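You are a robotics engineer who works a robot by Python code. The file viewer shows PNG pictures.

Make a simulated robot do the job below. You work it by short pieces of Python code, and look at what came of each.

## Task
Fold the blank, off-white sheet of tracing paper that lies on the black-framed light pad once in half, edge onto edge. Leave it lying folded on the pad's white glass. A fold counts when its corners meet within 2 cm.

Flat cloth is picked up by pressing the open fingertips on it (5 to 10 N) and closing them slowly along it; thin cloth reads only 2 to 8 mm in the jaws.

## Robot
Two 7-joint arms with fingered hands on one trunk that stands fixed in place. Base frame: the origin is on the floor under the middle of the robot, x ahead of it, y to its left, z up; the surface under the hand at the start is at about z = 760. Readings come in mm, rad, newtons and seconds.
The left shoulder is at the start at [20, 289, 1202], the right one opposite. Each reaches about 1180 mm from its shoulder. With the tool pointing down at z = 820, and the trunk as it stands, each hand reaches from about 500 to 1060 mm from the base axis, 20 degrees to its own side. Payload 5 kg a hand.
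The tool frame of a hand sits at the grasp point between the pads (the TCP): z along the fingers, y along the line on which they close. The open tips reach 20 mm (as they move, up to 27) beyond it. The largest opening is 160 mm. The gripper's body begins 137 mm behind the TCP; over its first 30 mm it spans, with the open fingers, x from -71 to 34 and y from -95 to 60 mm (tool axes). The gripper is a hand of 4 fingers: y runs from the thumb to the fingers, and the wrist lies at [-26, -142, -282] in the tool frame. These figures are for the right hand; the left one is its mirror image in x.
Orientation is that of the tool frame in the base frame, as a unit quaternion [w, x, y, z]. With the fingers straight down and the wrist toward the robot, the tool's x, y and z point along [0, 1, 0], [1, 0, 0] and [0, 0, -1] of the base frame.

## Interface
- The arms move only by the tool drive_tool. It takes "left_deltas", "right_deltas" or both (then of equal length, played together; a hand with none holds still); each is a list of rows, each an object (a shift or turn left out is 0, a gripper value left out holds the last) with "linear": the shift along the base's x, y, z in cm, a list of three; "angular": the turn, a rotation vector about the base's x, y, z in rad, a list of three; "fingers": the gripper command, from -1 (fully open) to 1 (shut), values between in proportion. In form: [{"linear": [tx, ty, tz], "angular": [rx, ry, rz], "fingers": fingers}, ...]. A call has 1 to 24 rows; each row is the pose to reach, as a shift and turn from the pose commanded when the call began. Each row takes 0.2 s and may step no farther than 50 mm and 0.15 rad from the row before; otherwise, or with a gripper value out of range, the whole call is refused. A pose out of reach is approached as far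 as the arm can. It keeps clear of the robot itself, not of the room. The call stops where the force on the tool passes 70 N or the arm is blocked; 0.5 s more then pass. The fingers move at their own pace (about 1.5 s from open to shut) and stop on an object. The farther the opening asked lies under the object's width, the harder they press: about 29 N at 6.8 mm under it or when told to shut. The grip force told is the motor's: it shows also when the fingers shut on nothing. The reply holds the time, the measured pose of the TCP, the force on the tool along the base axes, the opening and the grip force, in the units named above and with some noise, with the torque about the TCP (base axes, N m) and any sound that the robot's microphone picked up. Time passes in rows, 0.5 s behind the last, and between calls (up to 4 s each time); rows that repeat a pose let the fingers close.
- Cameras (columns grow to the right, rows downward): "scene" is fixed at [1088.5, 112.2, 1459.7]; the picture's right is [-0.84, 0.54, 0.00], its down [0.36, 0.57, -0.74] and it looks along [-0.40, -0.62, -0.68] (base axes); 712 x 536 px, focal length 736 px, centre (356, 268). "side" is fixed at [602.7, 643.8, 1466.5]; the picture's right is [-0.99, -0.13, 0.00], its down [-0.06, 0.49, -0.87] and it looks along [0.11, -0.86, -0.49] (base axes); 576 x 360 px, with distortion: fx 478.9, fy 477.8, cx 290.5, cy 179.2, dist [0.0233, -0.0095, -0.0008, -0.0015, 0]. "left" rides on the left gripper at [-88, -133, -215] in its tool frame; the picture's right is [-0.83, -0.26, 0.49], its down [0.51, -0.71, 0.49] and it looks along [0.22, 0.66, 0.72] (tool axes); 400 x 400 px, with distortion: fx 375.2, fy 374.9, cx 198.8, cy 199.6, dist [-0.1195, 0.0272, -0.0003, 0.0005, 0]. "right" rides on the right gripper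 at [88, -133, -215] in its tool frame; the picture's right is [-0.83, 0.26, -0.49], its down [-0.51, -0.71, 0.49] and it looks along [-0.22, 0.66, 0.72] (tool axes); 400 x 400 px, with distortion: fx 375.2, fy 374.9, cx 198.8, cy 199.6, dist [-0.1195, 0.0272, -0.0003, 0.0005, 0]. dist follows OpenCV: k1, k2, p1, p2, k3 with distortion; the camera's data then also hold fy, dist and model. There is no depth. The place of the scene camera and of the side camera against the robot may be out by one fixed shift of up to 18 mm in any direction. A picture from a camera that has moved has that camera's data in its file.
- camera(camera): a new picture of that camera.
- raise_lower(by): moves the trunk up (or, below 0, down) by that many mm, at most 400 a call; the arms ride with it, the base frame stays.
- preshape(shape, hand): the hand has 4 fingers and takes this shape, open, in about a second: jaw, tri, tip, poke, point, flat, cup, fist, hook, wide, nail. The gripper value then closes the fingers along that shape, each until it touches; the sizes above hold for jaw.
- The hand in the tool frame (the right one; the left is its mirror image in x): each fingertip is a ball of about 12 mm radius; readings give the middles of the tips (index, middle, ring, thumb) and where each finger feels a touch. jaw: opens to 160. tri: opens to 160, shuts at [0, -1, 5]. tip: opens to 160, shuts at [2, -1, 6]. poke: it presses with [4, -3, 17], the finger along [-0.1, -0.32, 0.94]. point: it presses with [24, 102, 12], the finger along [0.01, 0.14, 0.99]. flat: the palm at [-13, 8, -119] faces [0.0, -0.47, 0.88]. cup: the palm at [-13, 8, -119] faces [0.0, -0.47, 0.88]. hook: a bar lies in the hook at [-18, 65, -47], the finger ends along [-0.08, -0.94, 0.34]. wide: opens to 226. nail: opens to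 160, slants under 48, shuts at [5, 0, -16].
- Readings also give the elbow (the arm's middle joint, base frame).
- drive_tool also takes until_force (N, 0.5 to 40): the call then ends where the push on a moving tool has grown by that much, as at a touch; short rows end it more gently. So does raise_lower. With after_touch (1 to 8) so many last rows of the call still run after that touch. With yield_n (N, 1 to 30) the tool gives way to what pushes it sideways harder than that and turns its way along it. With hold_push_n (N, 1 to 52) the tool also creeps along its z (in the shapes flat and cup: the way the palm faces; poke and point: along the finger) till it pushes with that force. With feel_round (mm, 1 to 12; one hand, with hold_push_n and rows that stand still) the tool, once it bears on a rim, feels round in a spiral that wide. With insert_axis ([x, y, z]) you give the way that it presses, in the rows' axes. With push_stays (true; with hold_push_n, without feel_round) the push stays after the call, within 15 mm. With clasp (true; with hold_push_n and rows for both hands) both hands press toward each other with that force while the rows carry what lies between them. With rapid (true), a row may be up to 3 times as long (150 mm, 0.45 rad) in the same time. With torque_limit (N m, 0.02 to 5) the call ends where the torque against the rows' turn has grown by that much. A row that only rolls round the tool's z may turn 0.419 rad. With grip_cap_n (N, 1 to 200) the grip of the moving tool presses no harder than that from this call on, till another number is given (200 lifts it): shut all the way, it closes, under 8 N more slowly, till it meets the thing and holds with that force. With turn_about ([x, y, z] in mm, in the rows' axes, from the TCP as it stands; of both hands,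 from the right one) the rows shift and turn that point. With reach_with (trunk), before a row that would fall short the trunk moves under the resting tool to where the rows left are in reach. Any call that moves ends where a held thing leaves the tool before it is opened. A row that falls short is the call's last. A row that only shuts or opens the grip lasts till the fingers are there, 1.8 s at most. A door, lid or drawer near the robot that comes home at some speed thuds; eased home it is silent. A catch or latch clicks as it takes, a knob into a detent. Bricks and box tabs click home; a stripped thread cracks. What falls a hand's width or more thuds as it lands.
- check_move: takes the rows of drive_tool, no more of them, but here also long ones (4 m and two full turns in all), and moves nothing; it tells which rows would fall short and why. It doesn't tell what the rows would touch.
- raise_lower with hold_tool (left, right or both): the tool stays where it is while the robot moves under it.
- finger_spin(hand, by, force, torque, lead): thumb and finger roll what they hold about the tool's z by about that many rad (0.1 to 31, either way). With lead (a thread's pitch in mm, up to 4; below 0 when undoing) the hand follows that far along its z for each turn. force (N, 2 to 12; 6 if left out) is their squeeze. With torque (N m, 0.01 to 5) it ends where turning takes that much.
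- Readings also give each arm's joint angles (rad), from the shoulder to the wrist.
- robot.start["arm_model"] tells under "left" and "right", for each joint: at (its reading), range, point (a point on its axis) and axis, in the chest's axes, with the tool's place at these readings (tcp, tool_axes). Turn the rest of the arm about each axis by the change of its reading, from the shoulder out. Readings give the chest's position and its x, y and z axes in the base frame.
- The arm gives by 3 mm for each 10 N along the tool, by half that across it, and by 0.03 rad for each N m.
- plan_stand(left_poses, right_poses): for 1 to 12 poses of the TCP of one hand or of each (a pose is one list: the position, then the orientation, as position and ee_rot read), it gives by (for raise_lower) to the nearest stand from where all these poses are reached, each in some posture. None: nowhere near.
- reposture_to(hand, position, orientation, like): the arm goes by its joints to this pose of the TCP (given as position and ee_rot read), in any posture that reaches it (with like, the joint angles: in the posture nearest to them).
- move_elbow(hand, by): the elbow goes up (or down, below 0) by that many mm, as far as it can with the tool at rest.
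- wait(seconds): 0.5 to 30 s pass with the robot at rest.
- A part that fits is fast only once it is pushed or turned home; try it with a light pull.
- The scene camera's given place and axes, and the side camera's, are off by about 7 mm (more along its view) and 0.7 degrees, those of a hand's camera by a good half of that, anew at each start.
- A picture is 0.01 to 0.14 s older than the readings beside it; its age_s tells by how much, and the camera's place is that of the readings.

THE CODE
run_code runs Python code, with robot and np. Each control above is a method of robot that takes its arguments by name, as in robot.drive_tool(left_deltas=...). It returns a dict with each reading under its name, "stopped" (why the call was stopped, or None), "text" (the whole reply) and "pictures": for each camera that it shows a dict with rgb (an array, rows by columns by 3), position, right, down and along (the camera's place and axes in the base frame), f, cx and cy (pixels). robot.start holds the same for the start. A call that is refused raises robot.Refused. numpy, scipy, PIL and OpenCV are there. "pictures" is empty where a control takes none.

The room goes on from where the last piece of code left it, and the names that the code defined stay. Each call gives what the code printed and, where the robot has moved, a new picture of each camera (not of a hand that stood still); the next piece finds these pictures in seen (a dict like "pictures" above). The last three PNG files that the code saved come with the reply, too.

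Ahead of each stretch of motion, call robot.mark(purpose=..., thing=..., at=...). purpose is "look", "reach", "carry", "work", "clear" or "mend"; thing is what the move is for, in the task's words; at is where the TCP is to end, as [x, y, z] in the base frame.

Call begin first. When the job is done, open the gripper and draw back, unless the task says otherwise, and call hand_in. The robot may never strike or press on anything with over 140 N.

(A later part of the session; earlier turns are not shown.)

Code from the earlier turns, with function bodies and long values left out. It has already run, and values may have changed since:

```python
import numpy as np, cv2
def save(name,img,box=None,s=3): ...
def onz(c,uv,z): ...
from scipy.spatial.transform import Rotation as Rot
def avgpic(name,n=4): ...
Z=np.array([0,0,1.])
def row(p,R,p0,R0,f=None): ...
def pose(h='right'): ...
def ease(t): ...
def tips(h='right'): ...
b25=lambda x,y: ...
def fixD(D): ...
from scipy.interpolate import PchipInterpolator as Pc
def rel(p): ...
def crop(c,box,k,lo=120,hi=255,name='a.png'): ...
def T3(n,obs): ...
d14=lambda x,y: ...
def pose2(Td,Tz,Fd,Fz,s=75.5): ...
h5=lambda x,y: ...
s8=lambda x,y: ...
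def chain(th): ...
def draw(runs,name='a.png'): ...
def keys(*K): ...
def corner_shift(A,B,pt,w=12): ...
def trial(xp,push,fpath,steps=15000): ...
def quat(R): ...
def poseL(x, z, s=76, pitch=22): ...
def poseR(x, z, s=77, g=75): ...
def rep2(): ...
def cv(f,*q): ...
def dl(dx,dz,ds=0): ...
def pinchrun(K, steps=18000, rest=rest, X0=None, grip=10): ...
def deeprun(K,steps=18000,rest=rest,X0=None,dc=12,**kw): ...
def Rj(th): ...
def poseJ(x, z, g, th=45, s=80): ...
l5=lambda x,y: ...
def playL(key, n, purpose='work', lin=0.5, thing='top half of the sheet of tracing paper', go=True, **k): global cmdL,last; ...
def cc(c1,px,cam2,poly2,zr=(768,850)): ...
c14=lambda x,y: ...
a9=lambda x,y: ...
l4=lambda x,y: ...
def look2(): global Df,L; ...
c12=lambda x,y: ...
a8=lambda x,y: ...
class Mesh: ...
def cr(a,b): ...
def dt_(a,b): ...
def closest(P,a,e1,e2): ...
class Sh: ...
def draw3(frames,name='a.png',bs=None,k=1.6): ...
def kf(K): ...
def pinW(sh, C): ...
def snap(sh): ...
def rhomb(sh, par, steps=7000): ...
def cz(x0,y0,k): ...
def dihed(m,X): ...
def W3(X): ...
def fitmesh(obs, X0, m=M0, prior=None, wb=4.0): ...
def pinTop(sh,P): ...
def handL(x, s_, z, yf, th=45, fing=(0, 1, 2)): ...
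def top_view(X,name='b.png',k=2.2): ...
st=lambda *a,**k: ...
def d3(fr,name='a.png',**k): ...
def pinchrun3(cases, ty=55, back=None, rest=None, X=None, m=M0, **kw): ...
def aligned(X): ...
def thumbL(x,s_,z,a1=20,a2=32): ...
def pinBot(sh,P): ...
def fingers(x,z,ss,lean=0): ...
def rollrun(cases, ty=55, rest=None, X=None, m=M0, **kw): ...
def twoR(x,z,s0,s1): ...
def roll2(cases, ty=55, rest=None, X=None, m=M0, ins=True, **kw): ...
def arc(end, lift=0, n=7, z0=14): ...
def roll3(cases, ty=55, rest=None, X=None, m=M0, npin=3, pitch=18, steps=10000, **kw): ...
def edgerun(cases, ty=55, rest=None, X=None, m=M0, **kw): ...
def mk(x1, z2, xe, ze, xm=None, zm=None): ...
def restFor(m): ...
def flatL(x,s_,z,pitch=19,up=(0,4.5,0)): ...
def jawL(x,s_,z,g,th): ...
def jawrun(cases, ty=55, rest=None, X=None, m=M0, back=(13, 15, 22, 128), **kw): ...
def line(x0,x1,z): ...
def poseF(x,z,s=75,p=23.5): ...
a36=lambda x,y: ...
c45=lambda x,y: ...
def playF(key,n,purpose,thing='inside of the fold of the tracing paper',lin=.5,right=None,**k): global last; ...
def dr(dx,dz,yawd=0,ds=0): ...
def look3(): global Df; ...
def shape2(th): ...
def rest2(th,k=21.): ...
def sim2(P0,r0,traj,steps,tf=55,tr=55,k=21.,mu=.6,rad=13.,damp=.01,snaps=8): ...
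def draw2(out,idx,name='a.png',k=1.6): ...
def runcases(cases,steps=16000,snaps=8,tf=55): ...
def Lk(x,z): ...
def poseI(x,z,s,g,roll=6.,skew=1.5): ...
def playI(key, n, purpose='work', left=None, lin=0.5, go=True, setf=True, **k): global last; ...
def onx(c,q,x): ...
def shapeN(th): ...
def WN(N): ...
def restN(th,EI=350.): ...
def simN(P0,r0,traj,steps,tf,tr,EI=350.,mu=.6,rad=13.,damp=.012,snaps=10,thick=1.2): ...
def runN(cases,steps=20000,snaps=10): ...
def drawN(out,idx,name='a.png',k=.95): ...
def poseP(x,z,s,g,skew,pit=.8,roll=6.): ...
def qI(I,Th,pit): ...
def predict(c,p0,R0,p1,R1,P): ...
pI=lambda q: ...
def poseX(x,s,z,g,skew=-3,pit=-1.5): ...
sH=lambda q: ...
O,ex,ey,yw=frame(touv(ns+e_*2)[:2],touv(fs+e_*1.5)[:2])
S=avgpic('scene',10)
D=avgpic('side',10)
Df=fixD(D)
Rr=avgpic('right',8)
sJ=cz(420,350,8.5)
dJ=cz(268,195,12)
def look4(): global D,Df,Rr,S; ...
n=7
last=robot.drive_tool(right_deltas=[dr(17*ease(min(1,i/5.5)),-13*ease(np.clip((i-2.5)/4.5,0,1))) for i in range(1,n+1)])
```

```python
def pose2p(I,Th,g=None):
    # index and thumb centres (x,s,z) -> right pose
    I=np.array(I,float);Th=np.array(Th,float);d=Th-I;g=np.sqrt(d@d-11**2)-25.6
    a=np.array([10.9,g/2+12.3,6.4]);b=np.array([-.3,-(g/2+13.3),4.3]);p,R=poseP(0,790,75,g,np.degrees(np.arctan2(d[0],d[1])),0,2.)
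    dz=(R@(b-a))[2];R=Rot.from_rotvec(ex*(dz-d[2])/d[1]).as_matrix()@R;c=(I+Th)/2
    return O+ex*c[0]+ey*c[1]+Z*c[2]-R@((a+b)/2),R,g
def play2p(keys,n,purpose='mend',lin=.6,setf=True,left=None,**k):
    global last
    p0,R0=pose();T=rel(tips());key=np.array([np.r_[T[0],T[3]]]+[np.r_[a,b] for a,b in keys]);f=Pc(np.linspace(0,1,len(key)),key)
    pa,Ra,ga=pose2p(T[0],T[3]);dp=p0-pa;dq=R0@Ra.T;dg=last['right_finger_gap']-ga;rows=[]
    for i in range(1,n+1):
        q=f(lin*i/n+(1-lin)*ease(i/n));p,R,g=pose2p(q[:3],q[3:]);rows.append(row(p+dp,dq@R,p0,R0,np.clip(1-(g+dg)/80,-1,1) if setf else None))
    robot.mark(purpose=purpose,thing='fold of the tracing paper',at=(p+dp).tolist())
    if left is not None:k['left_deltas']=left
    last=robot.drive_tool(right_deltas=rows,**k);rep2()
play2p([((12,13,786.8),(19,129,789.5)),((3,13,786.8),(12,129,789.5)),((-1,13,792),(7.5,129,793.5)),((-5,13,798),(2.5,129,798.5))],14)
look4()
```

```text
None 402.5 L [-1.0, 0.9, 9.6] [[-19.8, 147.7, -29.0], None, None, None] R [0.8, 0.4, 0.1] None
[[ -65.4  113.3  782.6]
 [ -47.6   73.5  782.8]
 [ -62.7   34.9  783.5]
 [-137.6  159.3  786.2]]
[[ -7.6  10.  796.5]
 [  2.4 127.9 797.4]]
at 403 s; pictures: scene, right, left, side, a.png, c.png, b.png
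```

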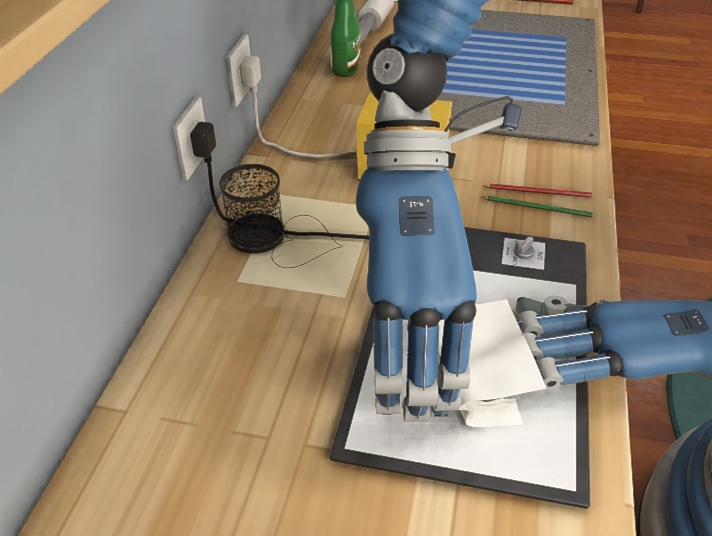

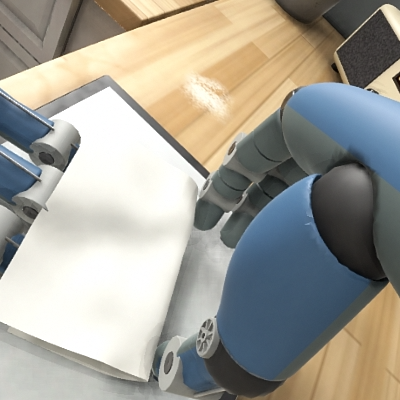

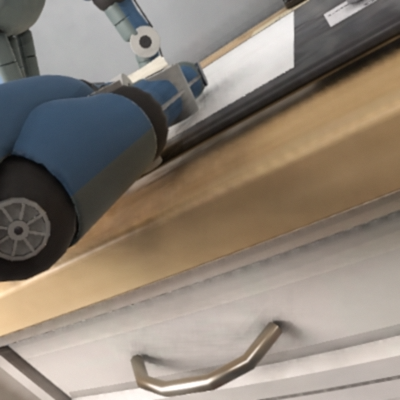

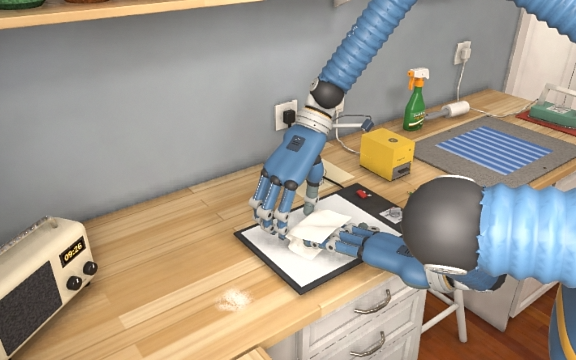

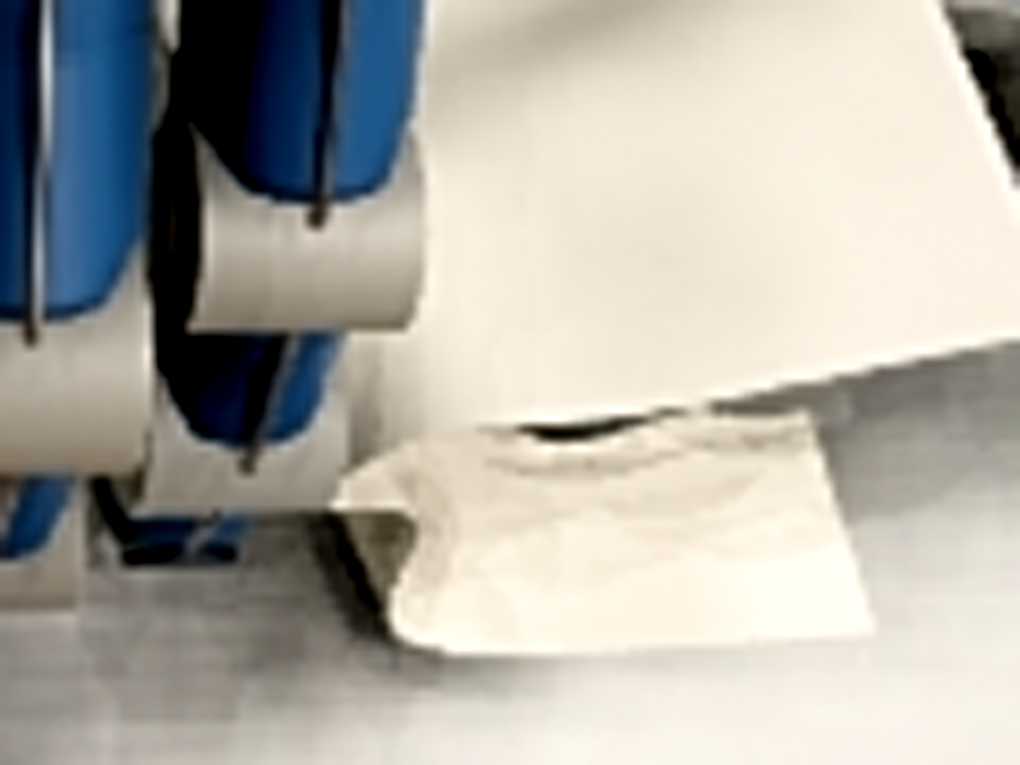

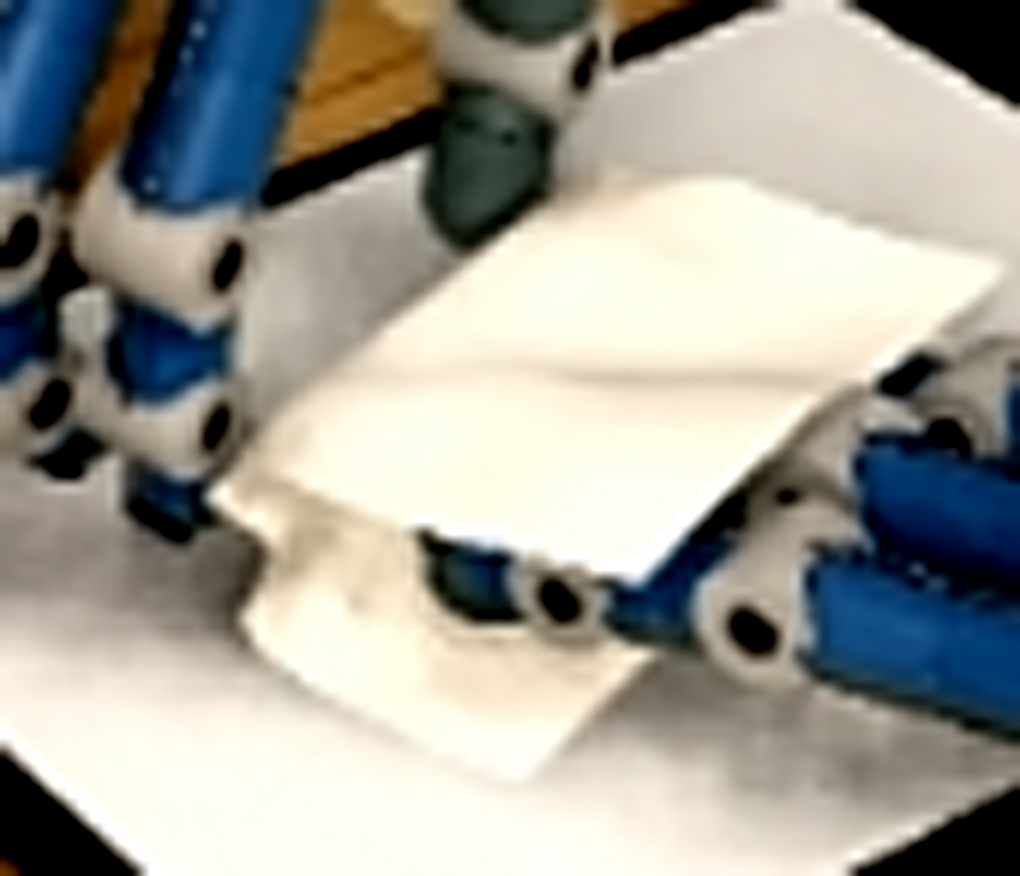

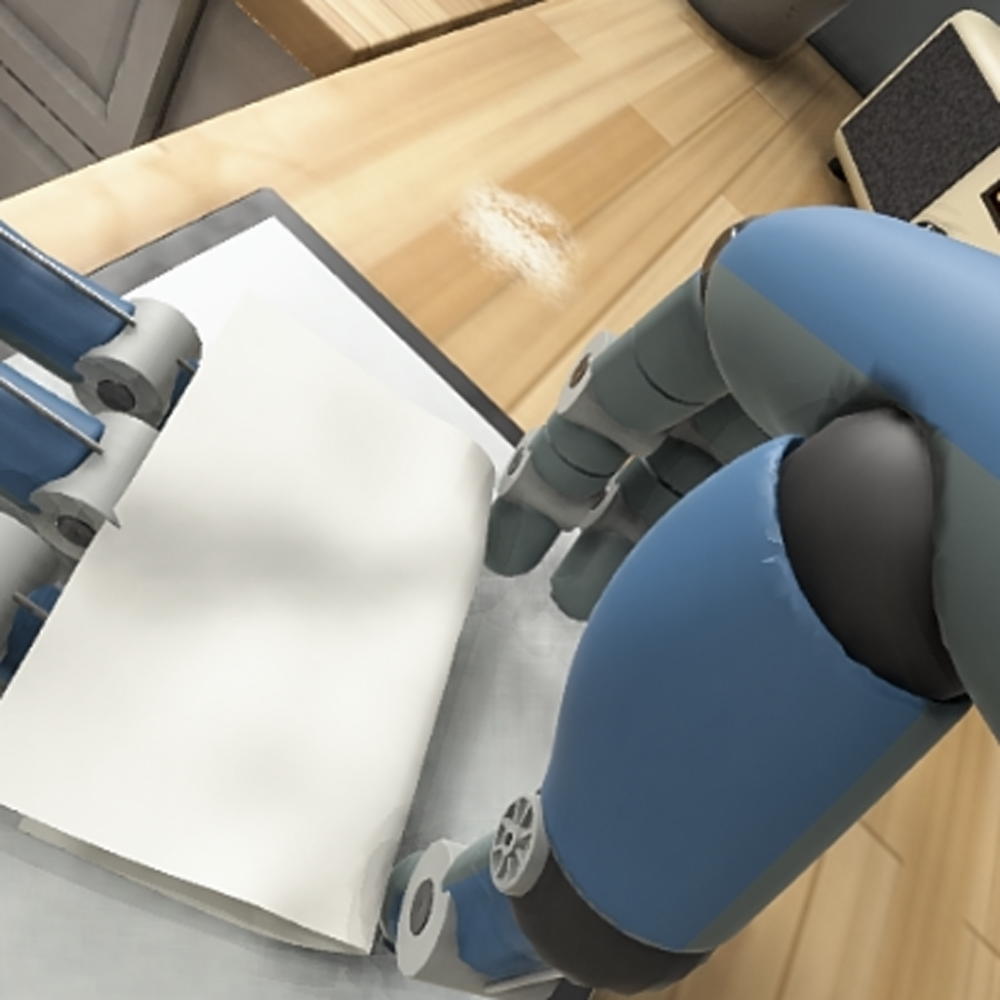

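```python
play2p([((5,11,799),(17,129,802)),((6,11,815),(24,128,818)),((-8,11,828),(20,127,832)),((-22,11,825),(10,126,830))],12,setf=False)
look4()
```

```text
None 405.7 L [0.5, -0.8, 10.0] [[-21.2, 148.6, -28.3], None, None, None] R [-1.4, 0.2, 0.9] None
[[ -62.6  114.9  783.2]
 [ -45.6   74.   784.1]
 [ -60.4   36.3  784.2]
 [-135.2  160.8  786.6]]
[[-20.9  12.9 824.2]
 [  9.8 127.  828.4]]
at 406 s; pictures: scene, right, left, side, a.png, c.png, b.png
```

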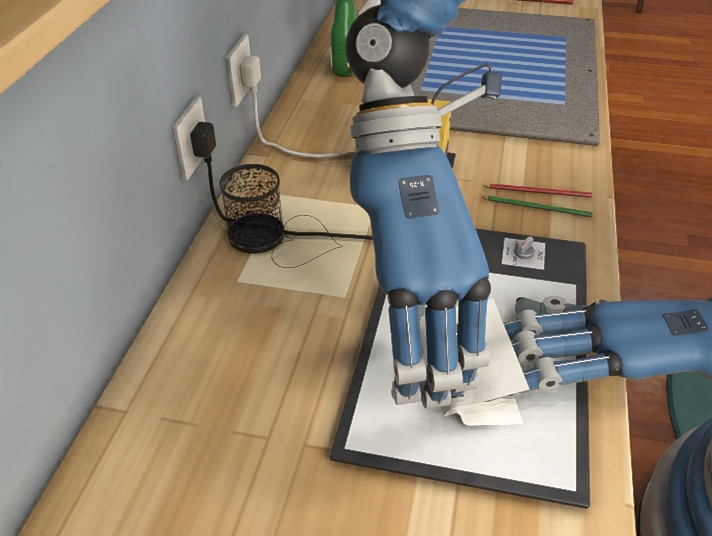

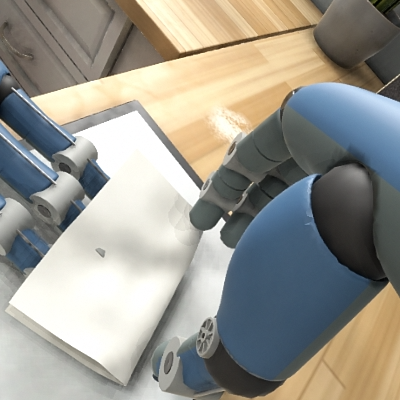

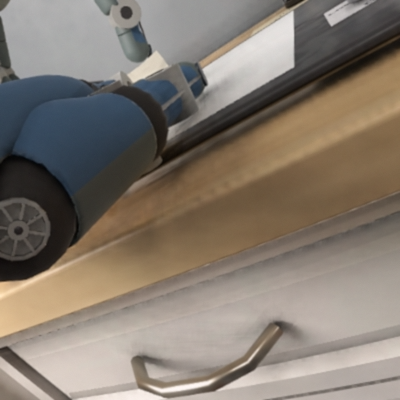

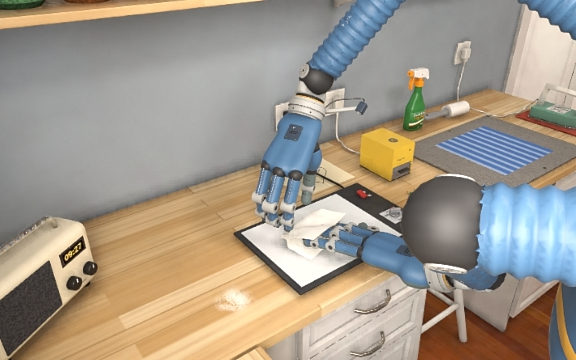

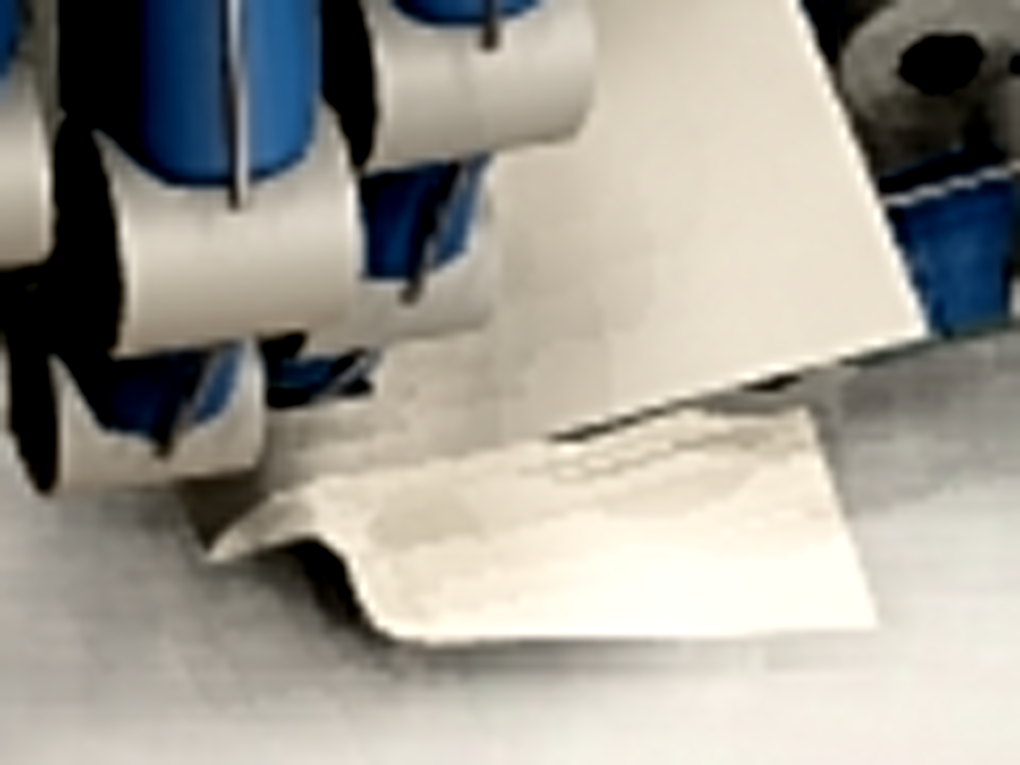

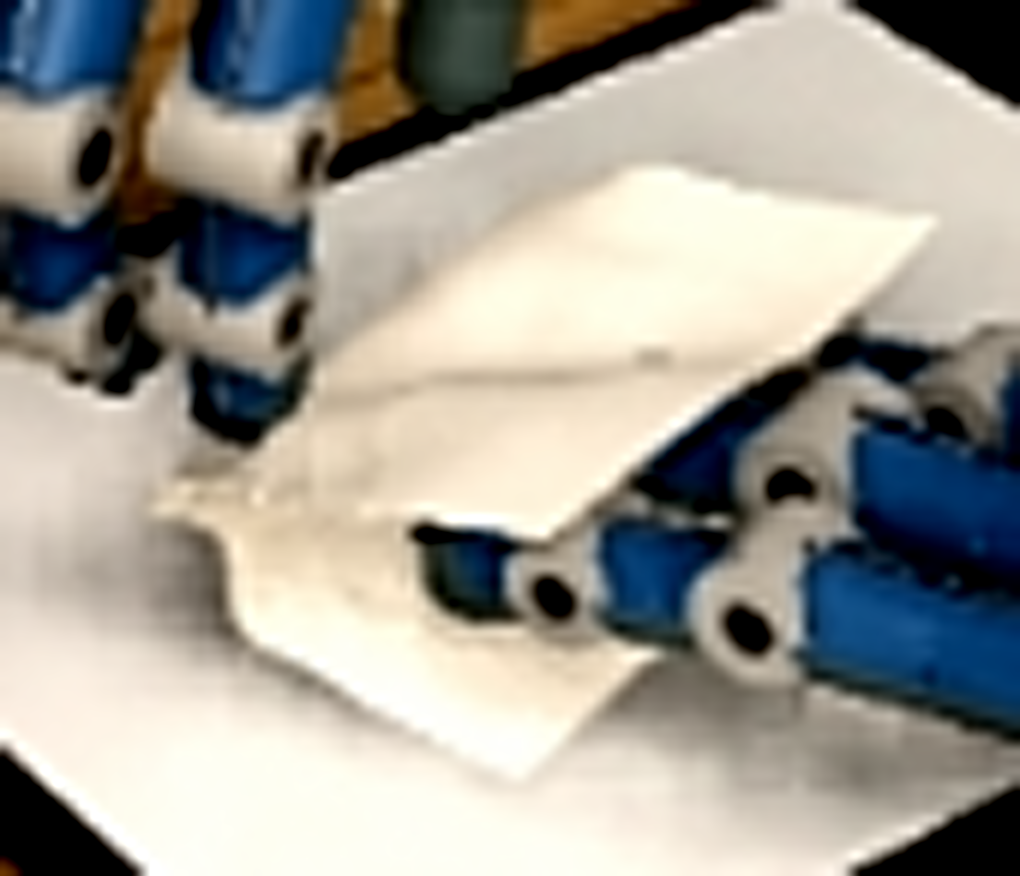

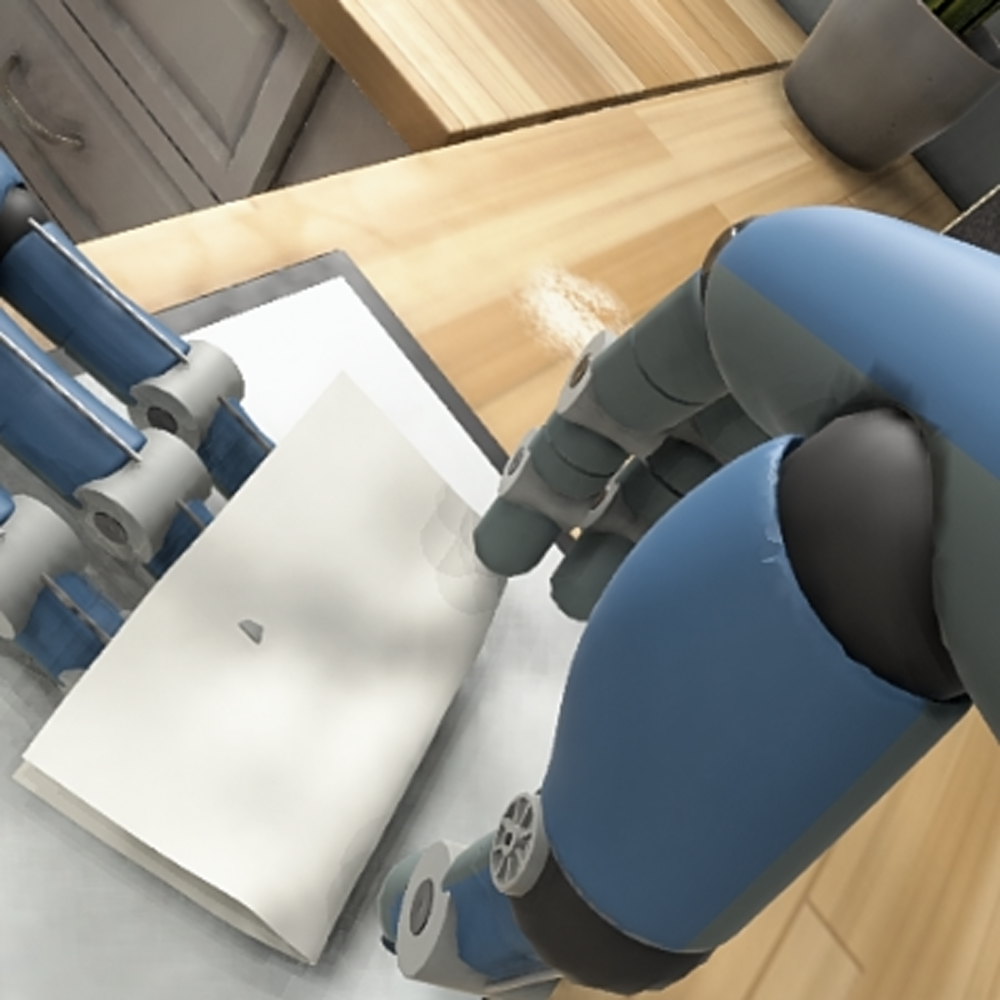

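```python
play2p([((-20,11,813),(14,125,817)),((-15,11,803),(19,125,808)),((-10.5,11,794),(23,125,799)),((-8,11,785.3),(25,125,791))],12,setf=False)
look4()
```

```text
None 408.9 L [-1.7, 0.4, 9.0] [[-19.9, 148.1, -28.7], None, None, None] R [-0.6, -0.7, 1.9] None
[[ -66.7  112.9  782.6]
 [ -48.6   74.6  782.1]
 [ -63.8   35.6  783.8]
 [-138.3  160.3  786. ]]
[[ -7.2  13.9 787.3]
 [ 25.4 126.5 792. ]]
at 409 s; pictures: scene, right, side, a.png, c.png, b.png
```

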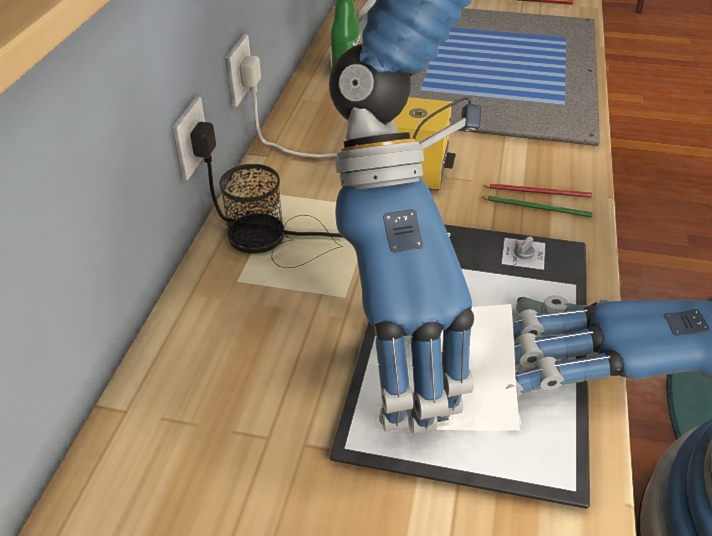

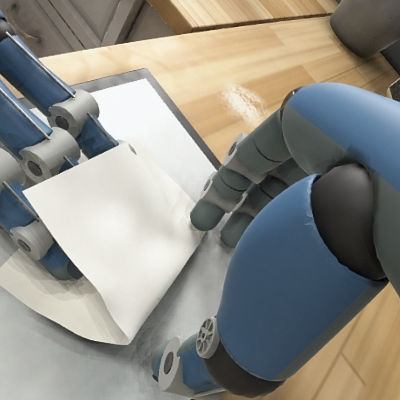

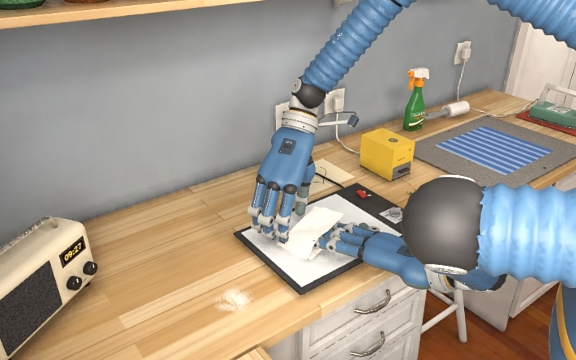

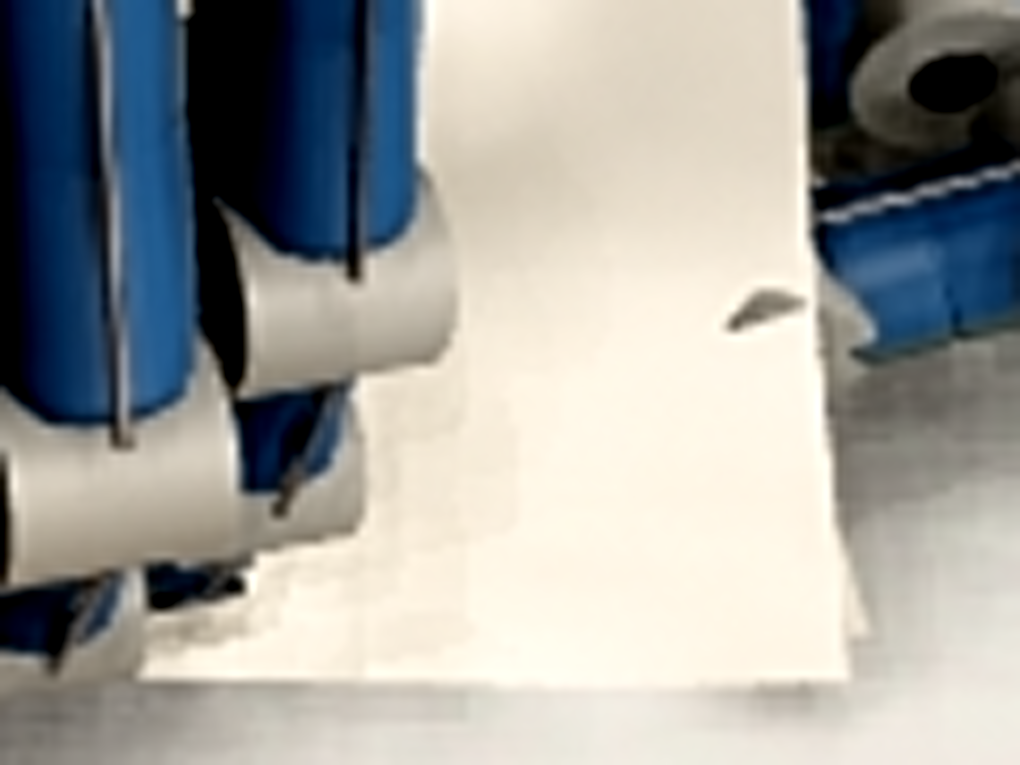

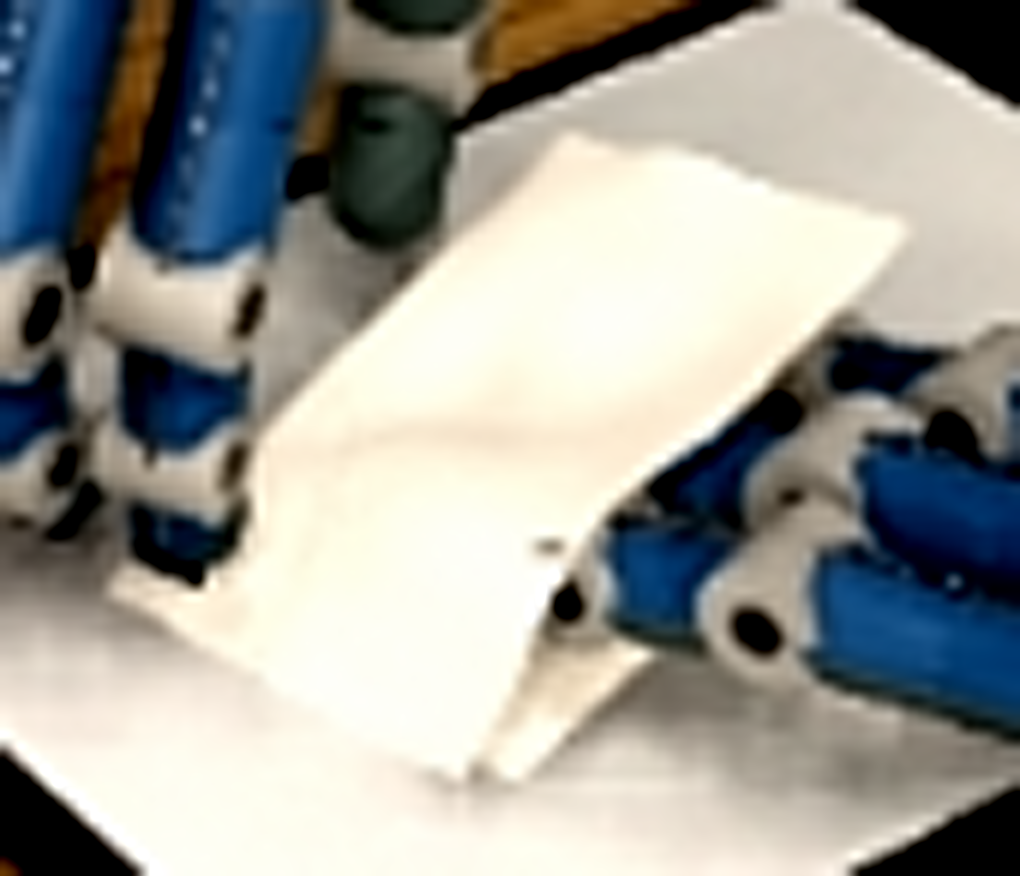

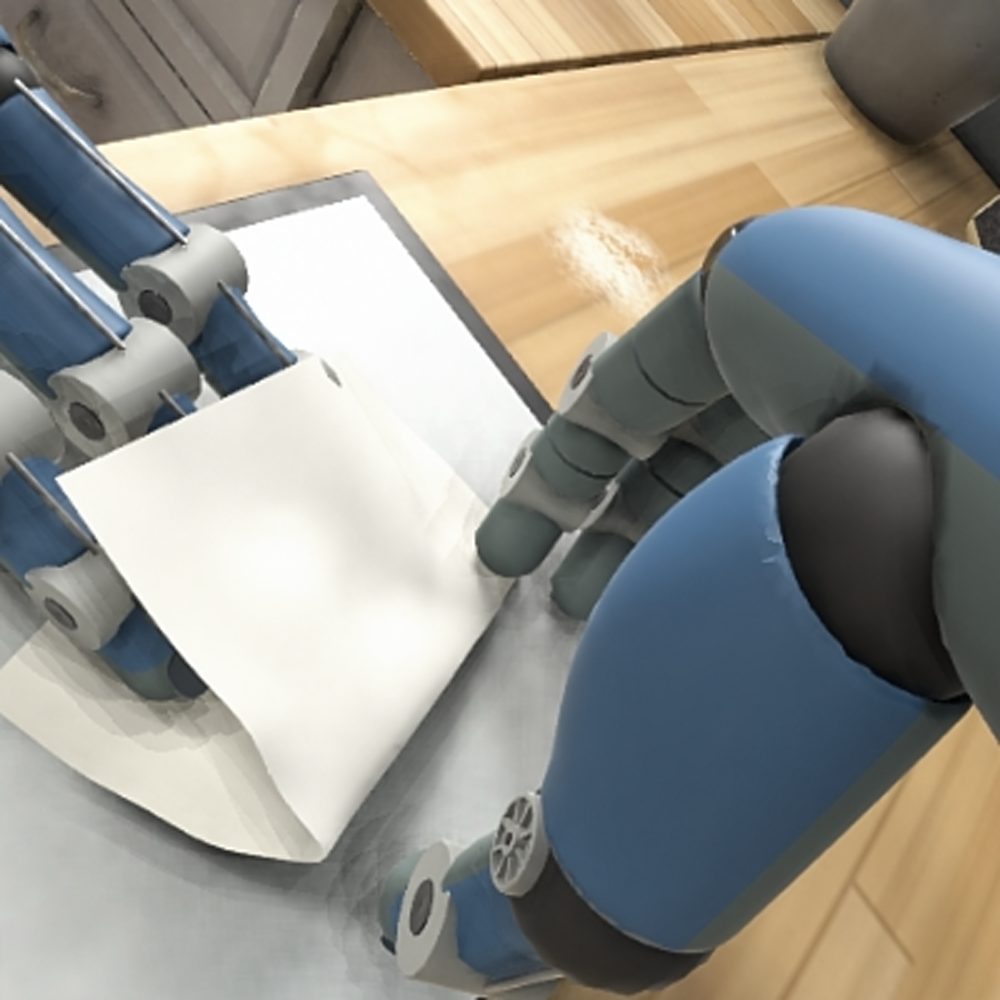

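```python
import inspect
look4();rep2()
L=avgpic('left',4);save('b.png',L['rgb'].astype(np.uint8),None,2.5)
```

```text
None 408.9 L [-1.7, 0.4, 9.0] [[-19.9, 148.1, -28.7], None, None, None] R [-0.6, -0.7, 1.9] None
[[ -66.7  112.9  782.6]
 [ -48.6   74.6  782.1]
 [ -63.8   35.6  783.8]
 [-138.3  160.3  786. ]]
[[ -7.2  13.9 787.3]
 [ 25.4 126.5 792. ]]
at 409 s; pictures: a.png, c.png, b.png
```

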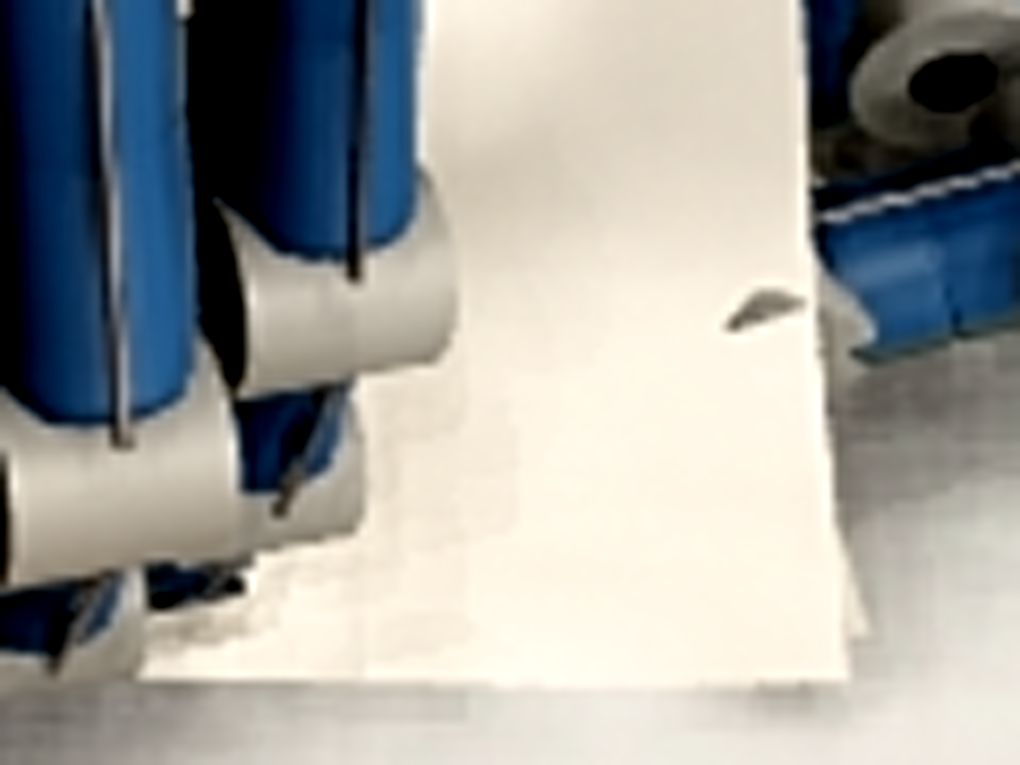

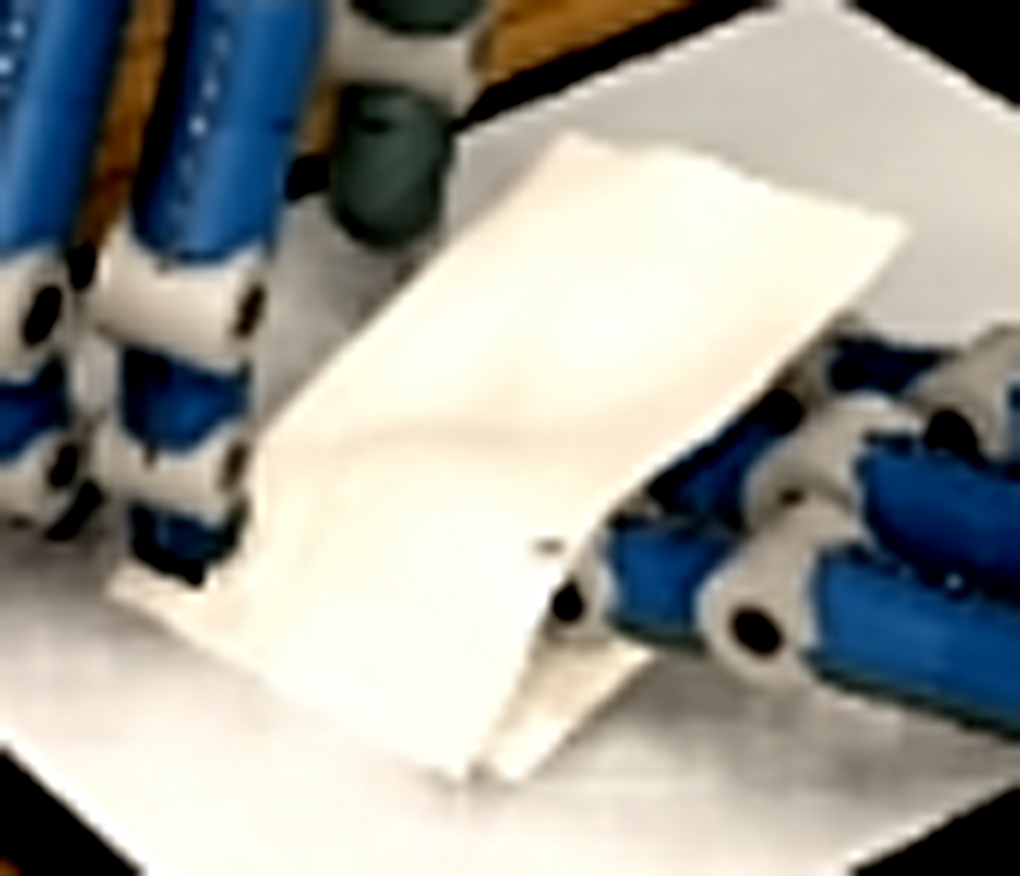

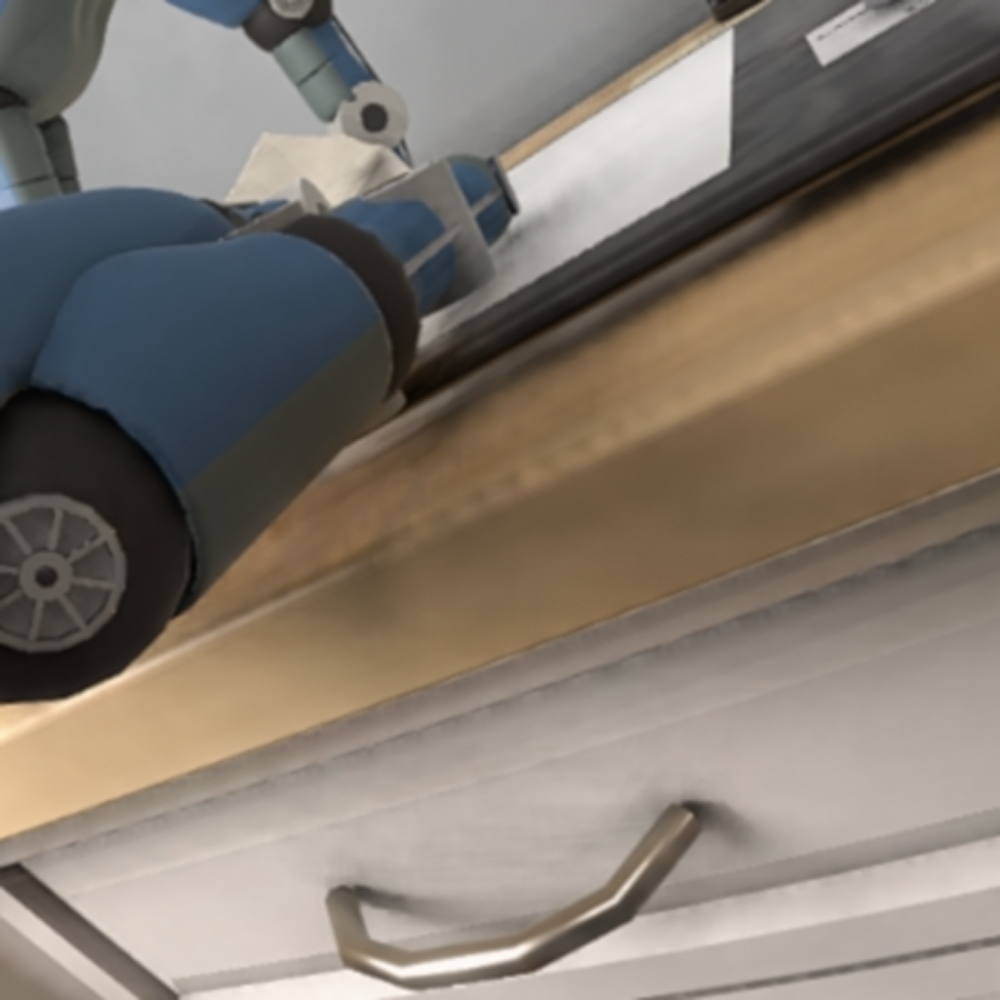

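```python
play2p([((-9,14,797),(24.5,126.3,801.7)),((-13,14,810),(24,125.2,814.7)),((-17,14,824),(22,124.5,828.7))],12,purpose='mend',setf=False)
look4()
```

```text
None 412.0 L [-0.5, 1.7, 9.8] [[-21.5, 149.6, -28.4], None, None, None] R [-0.4, 0.0, -0.1] None
[[ -63.6  114.2  782.9]
 [ -47.6   74.6  783.6]
 [ -62.4   35.4  783.9]
 [-137.1  160.   786.4]]
[[-16.3  13.3 823.6]
 [ 21.6 124.2 828.6]]
at 412 s; pictures: scene, right, left, side, a.png, c.png, b.png
```

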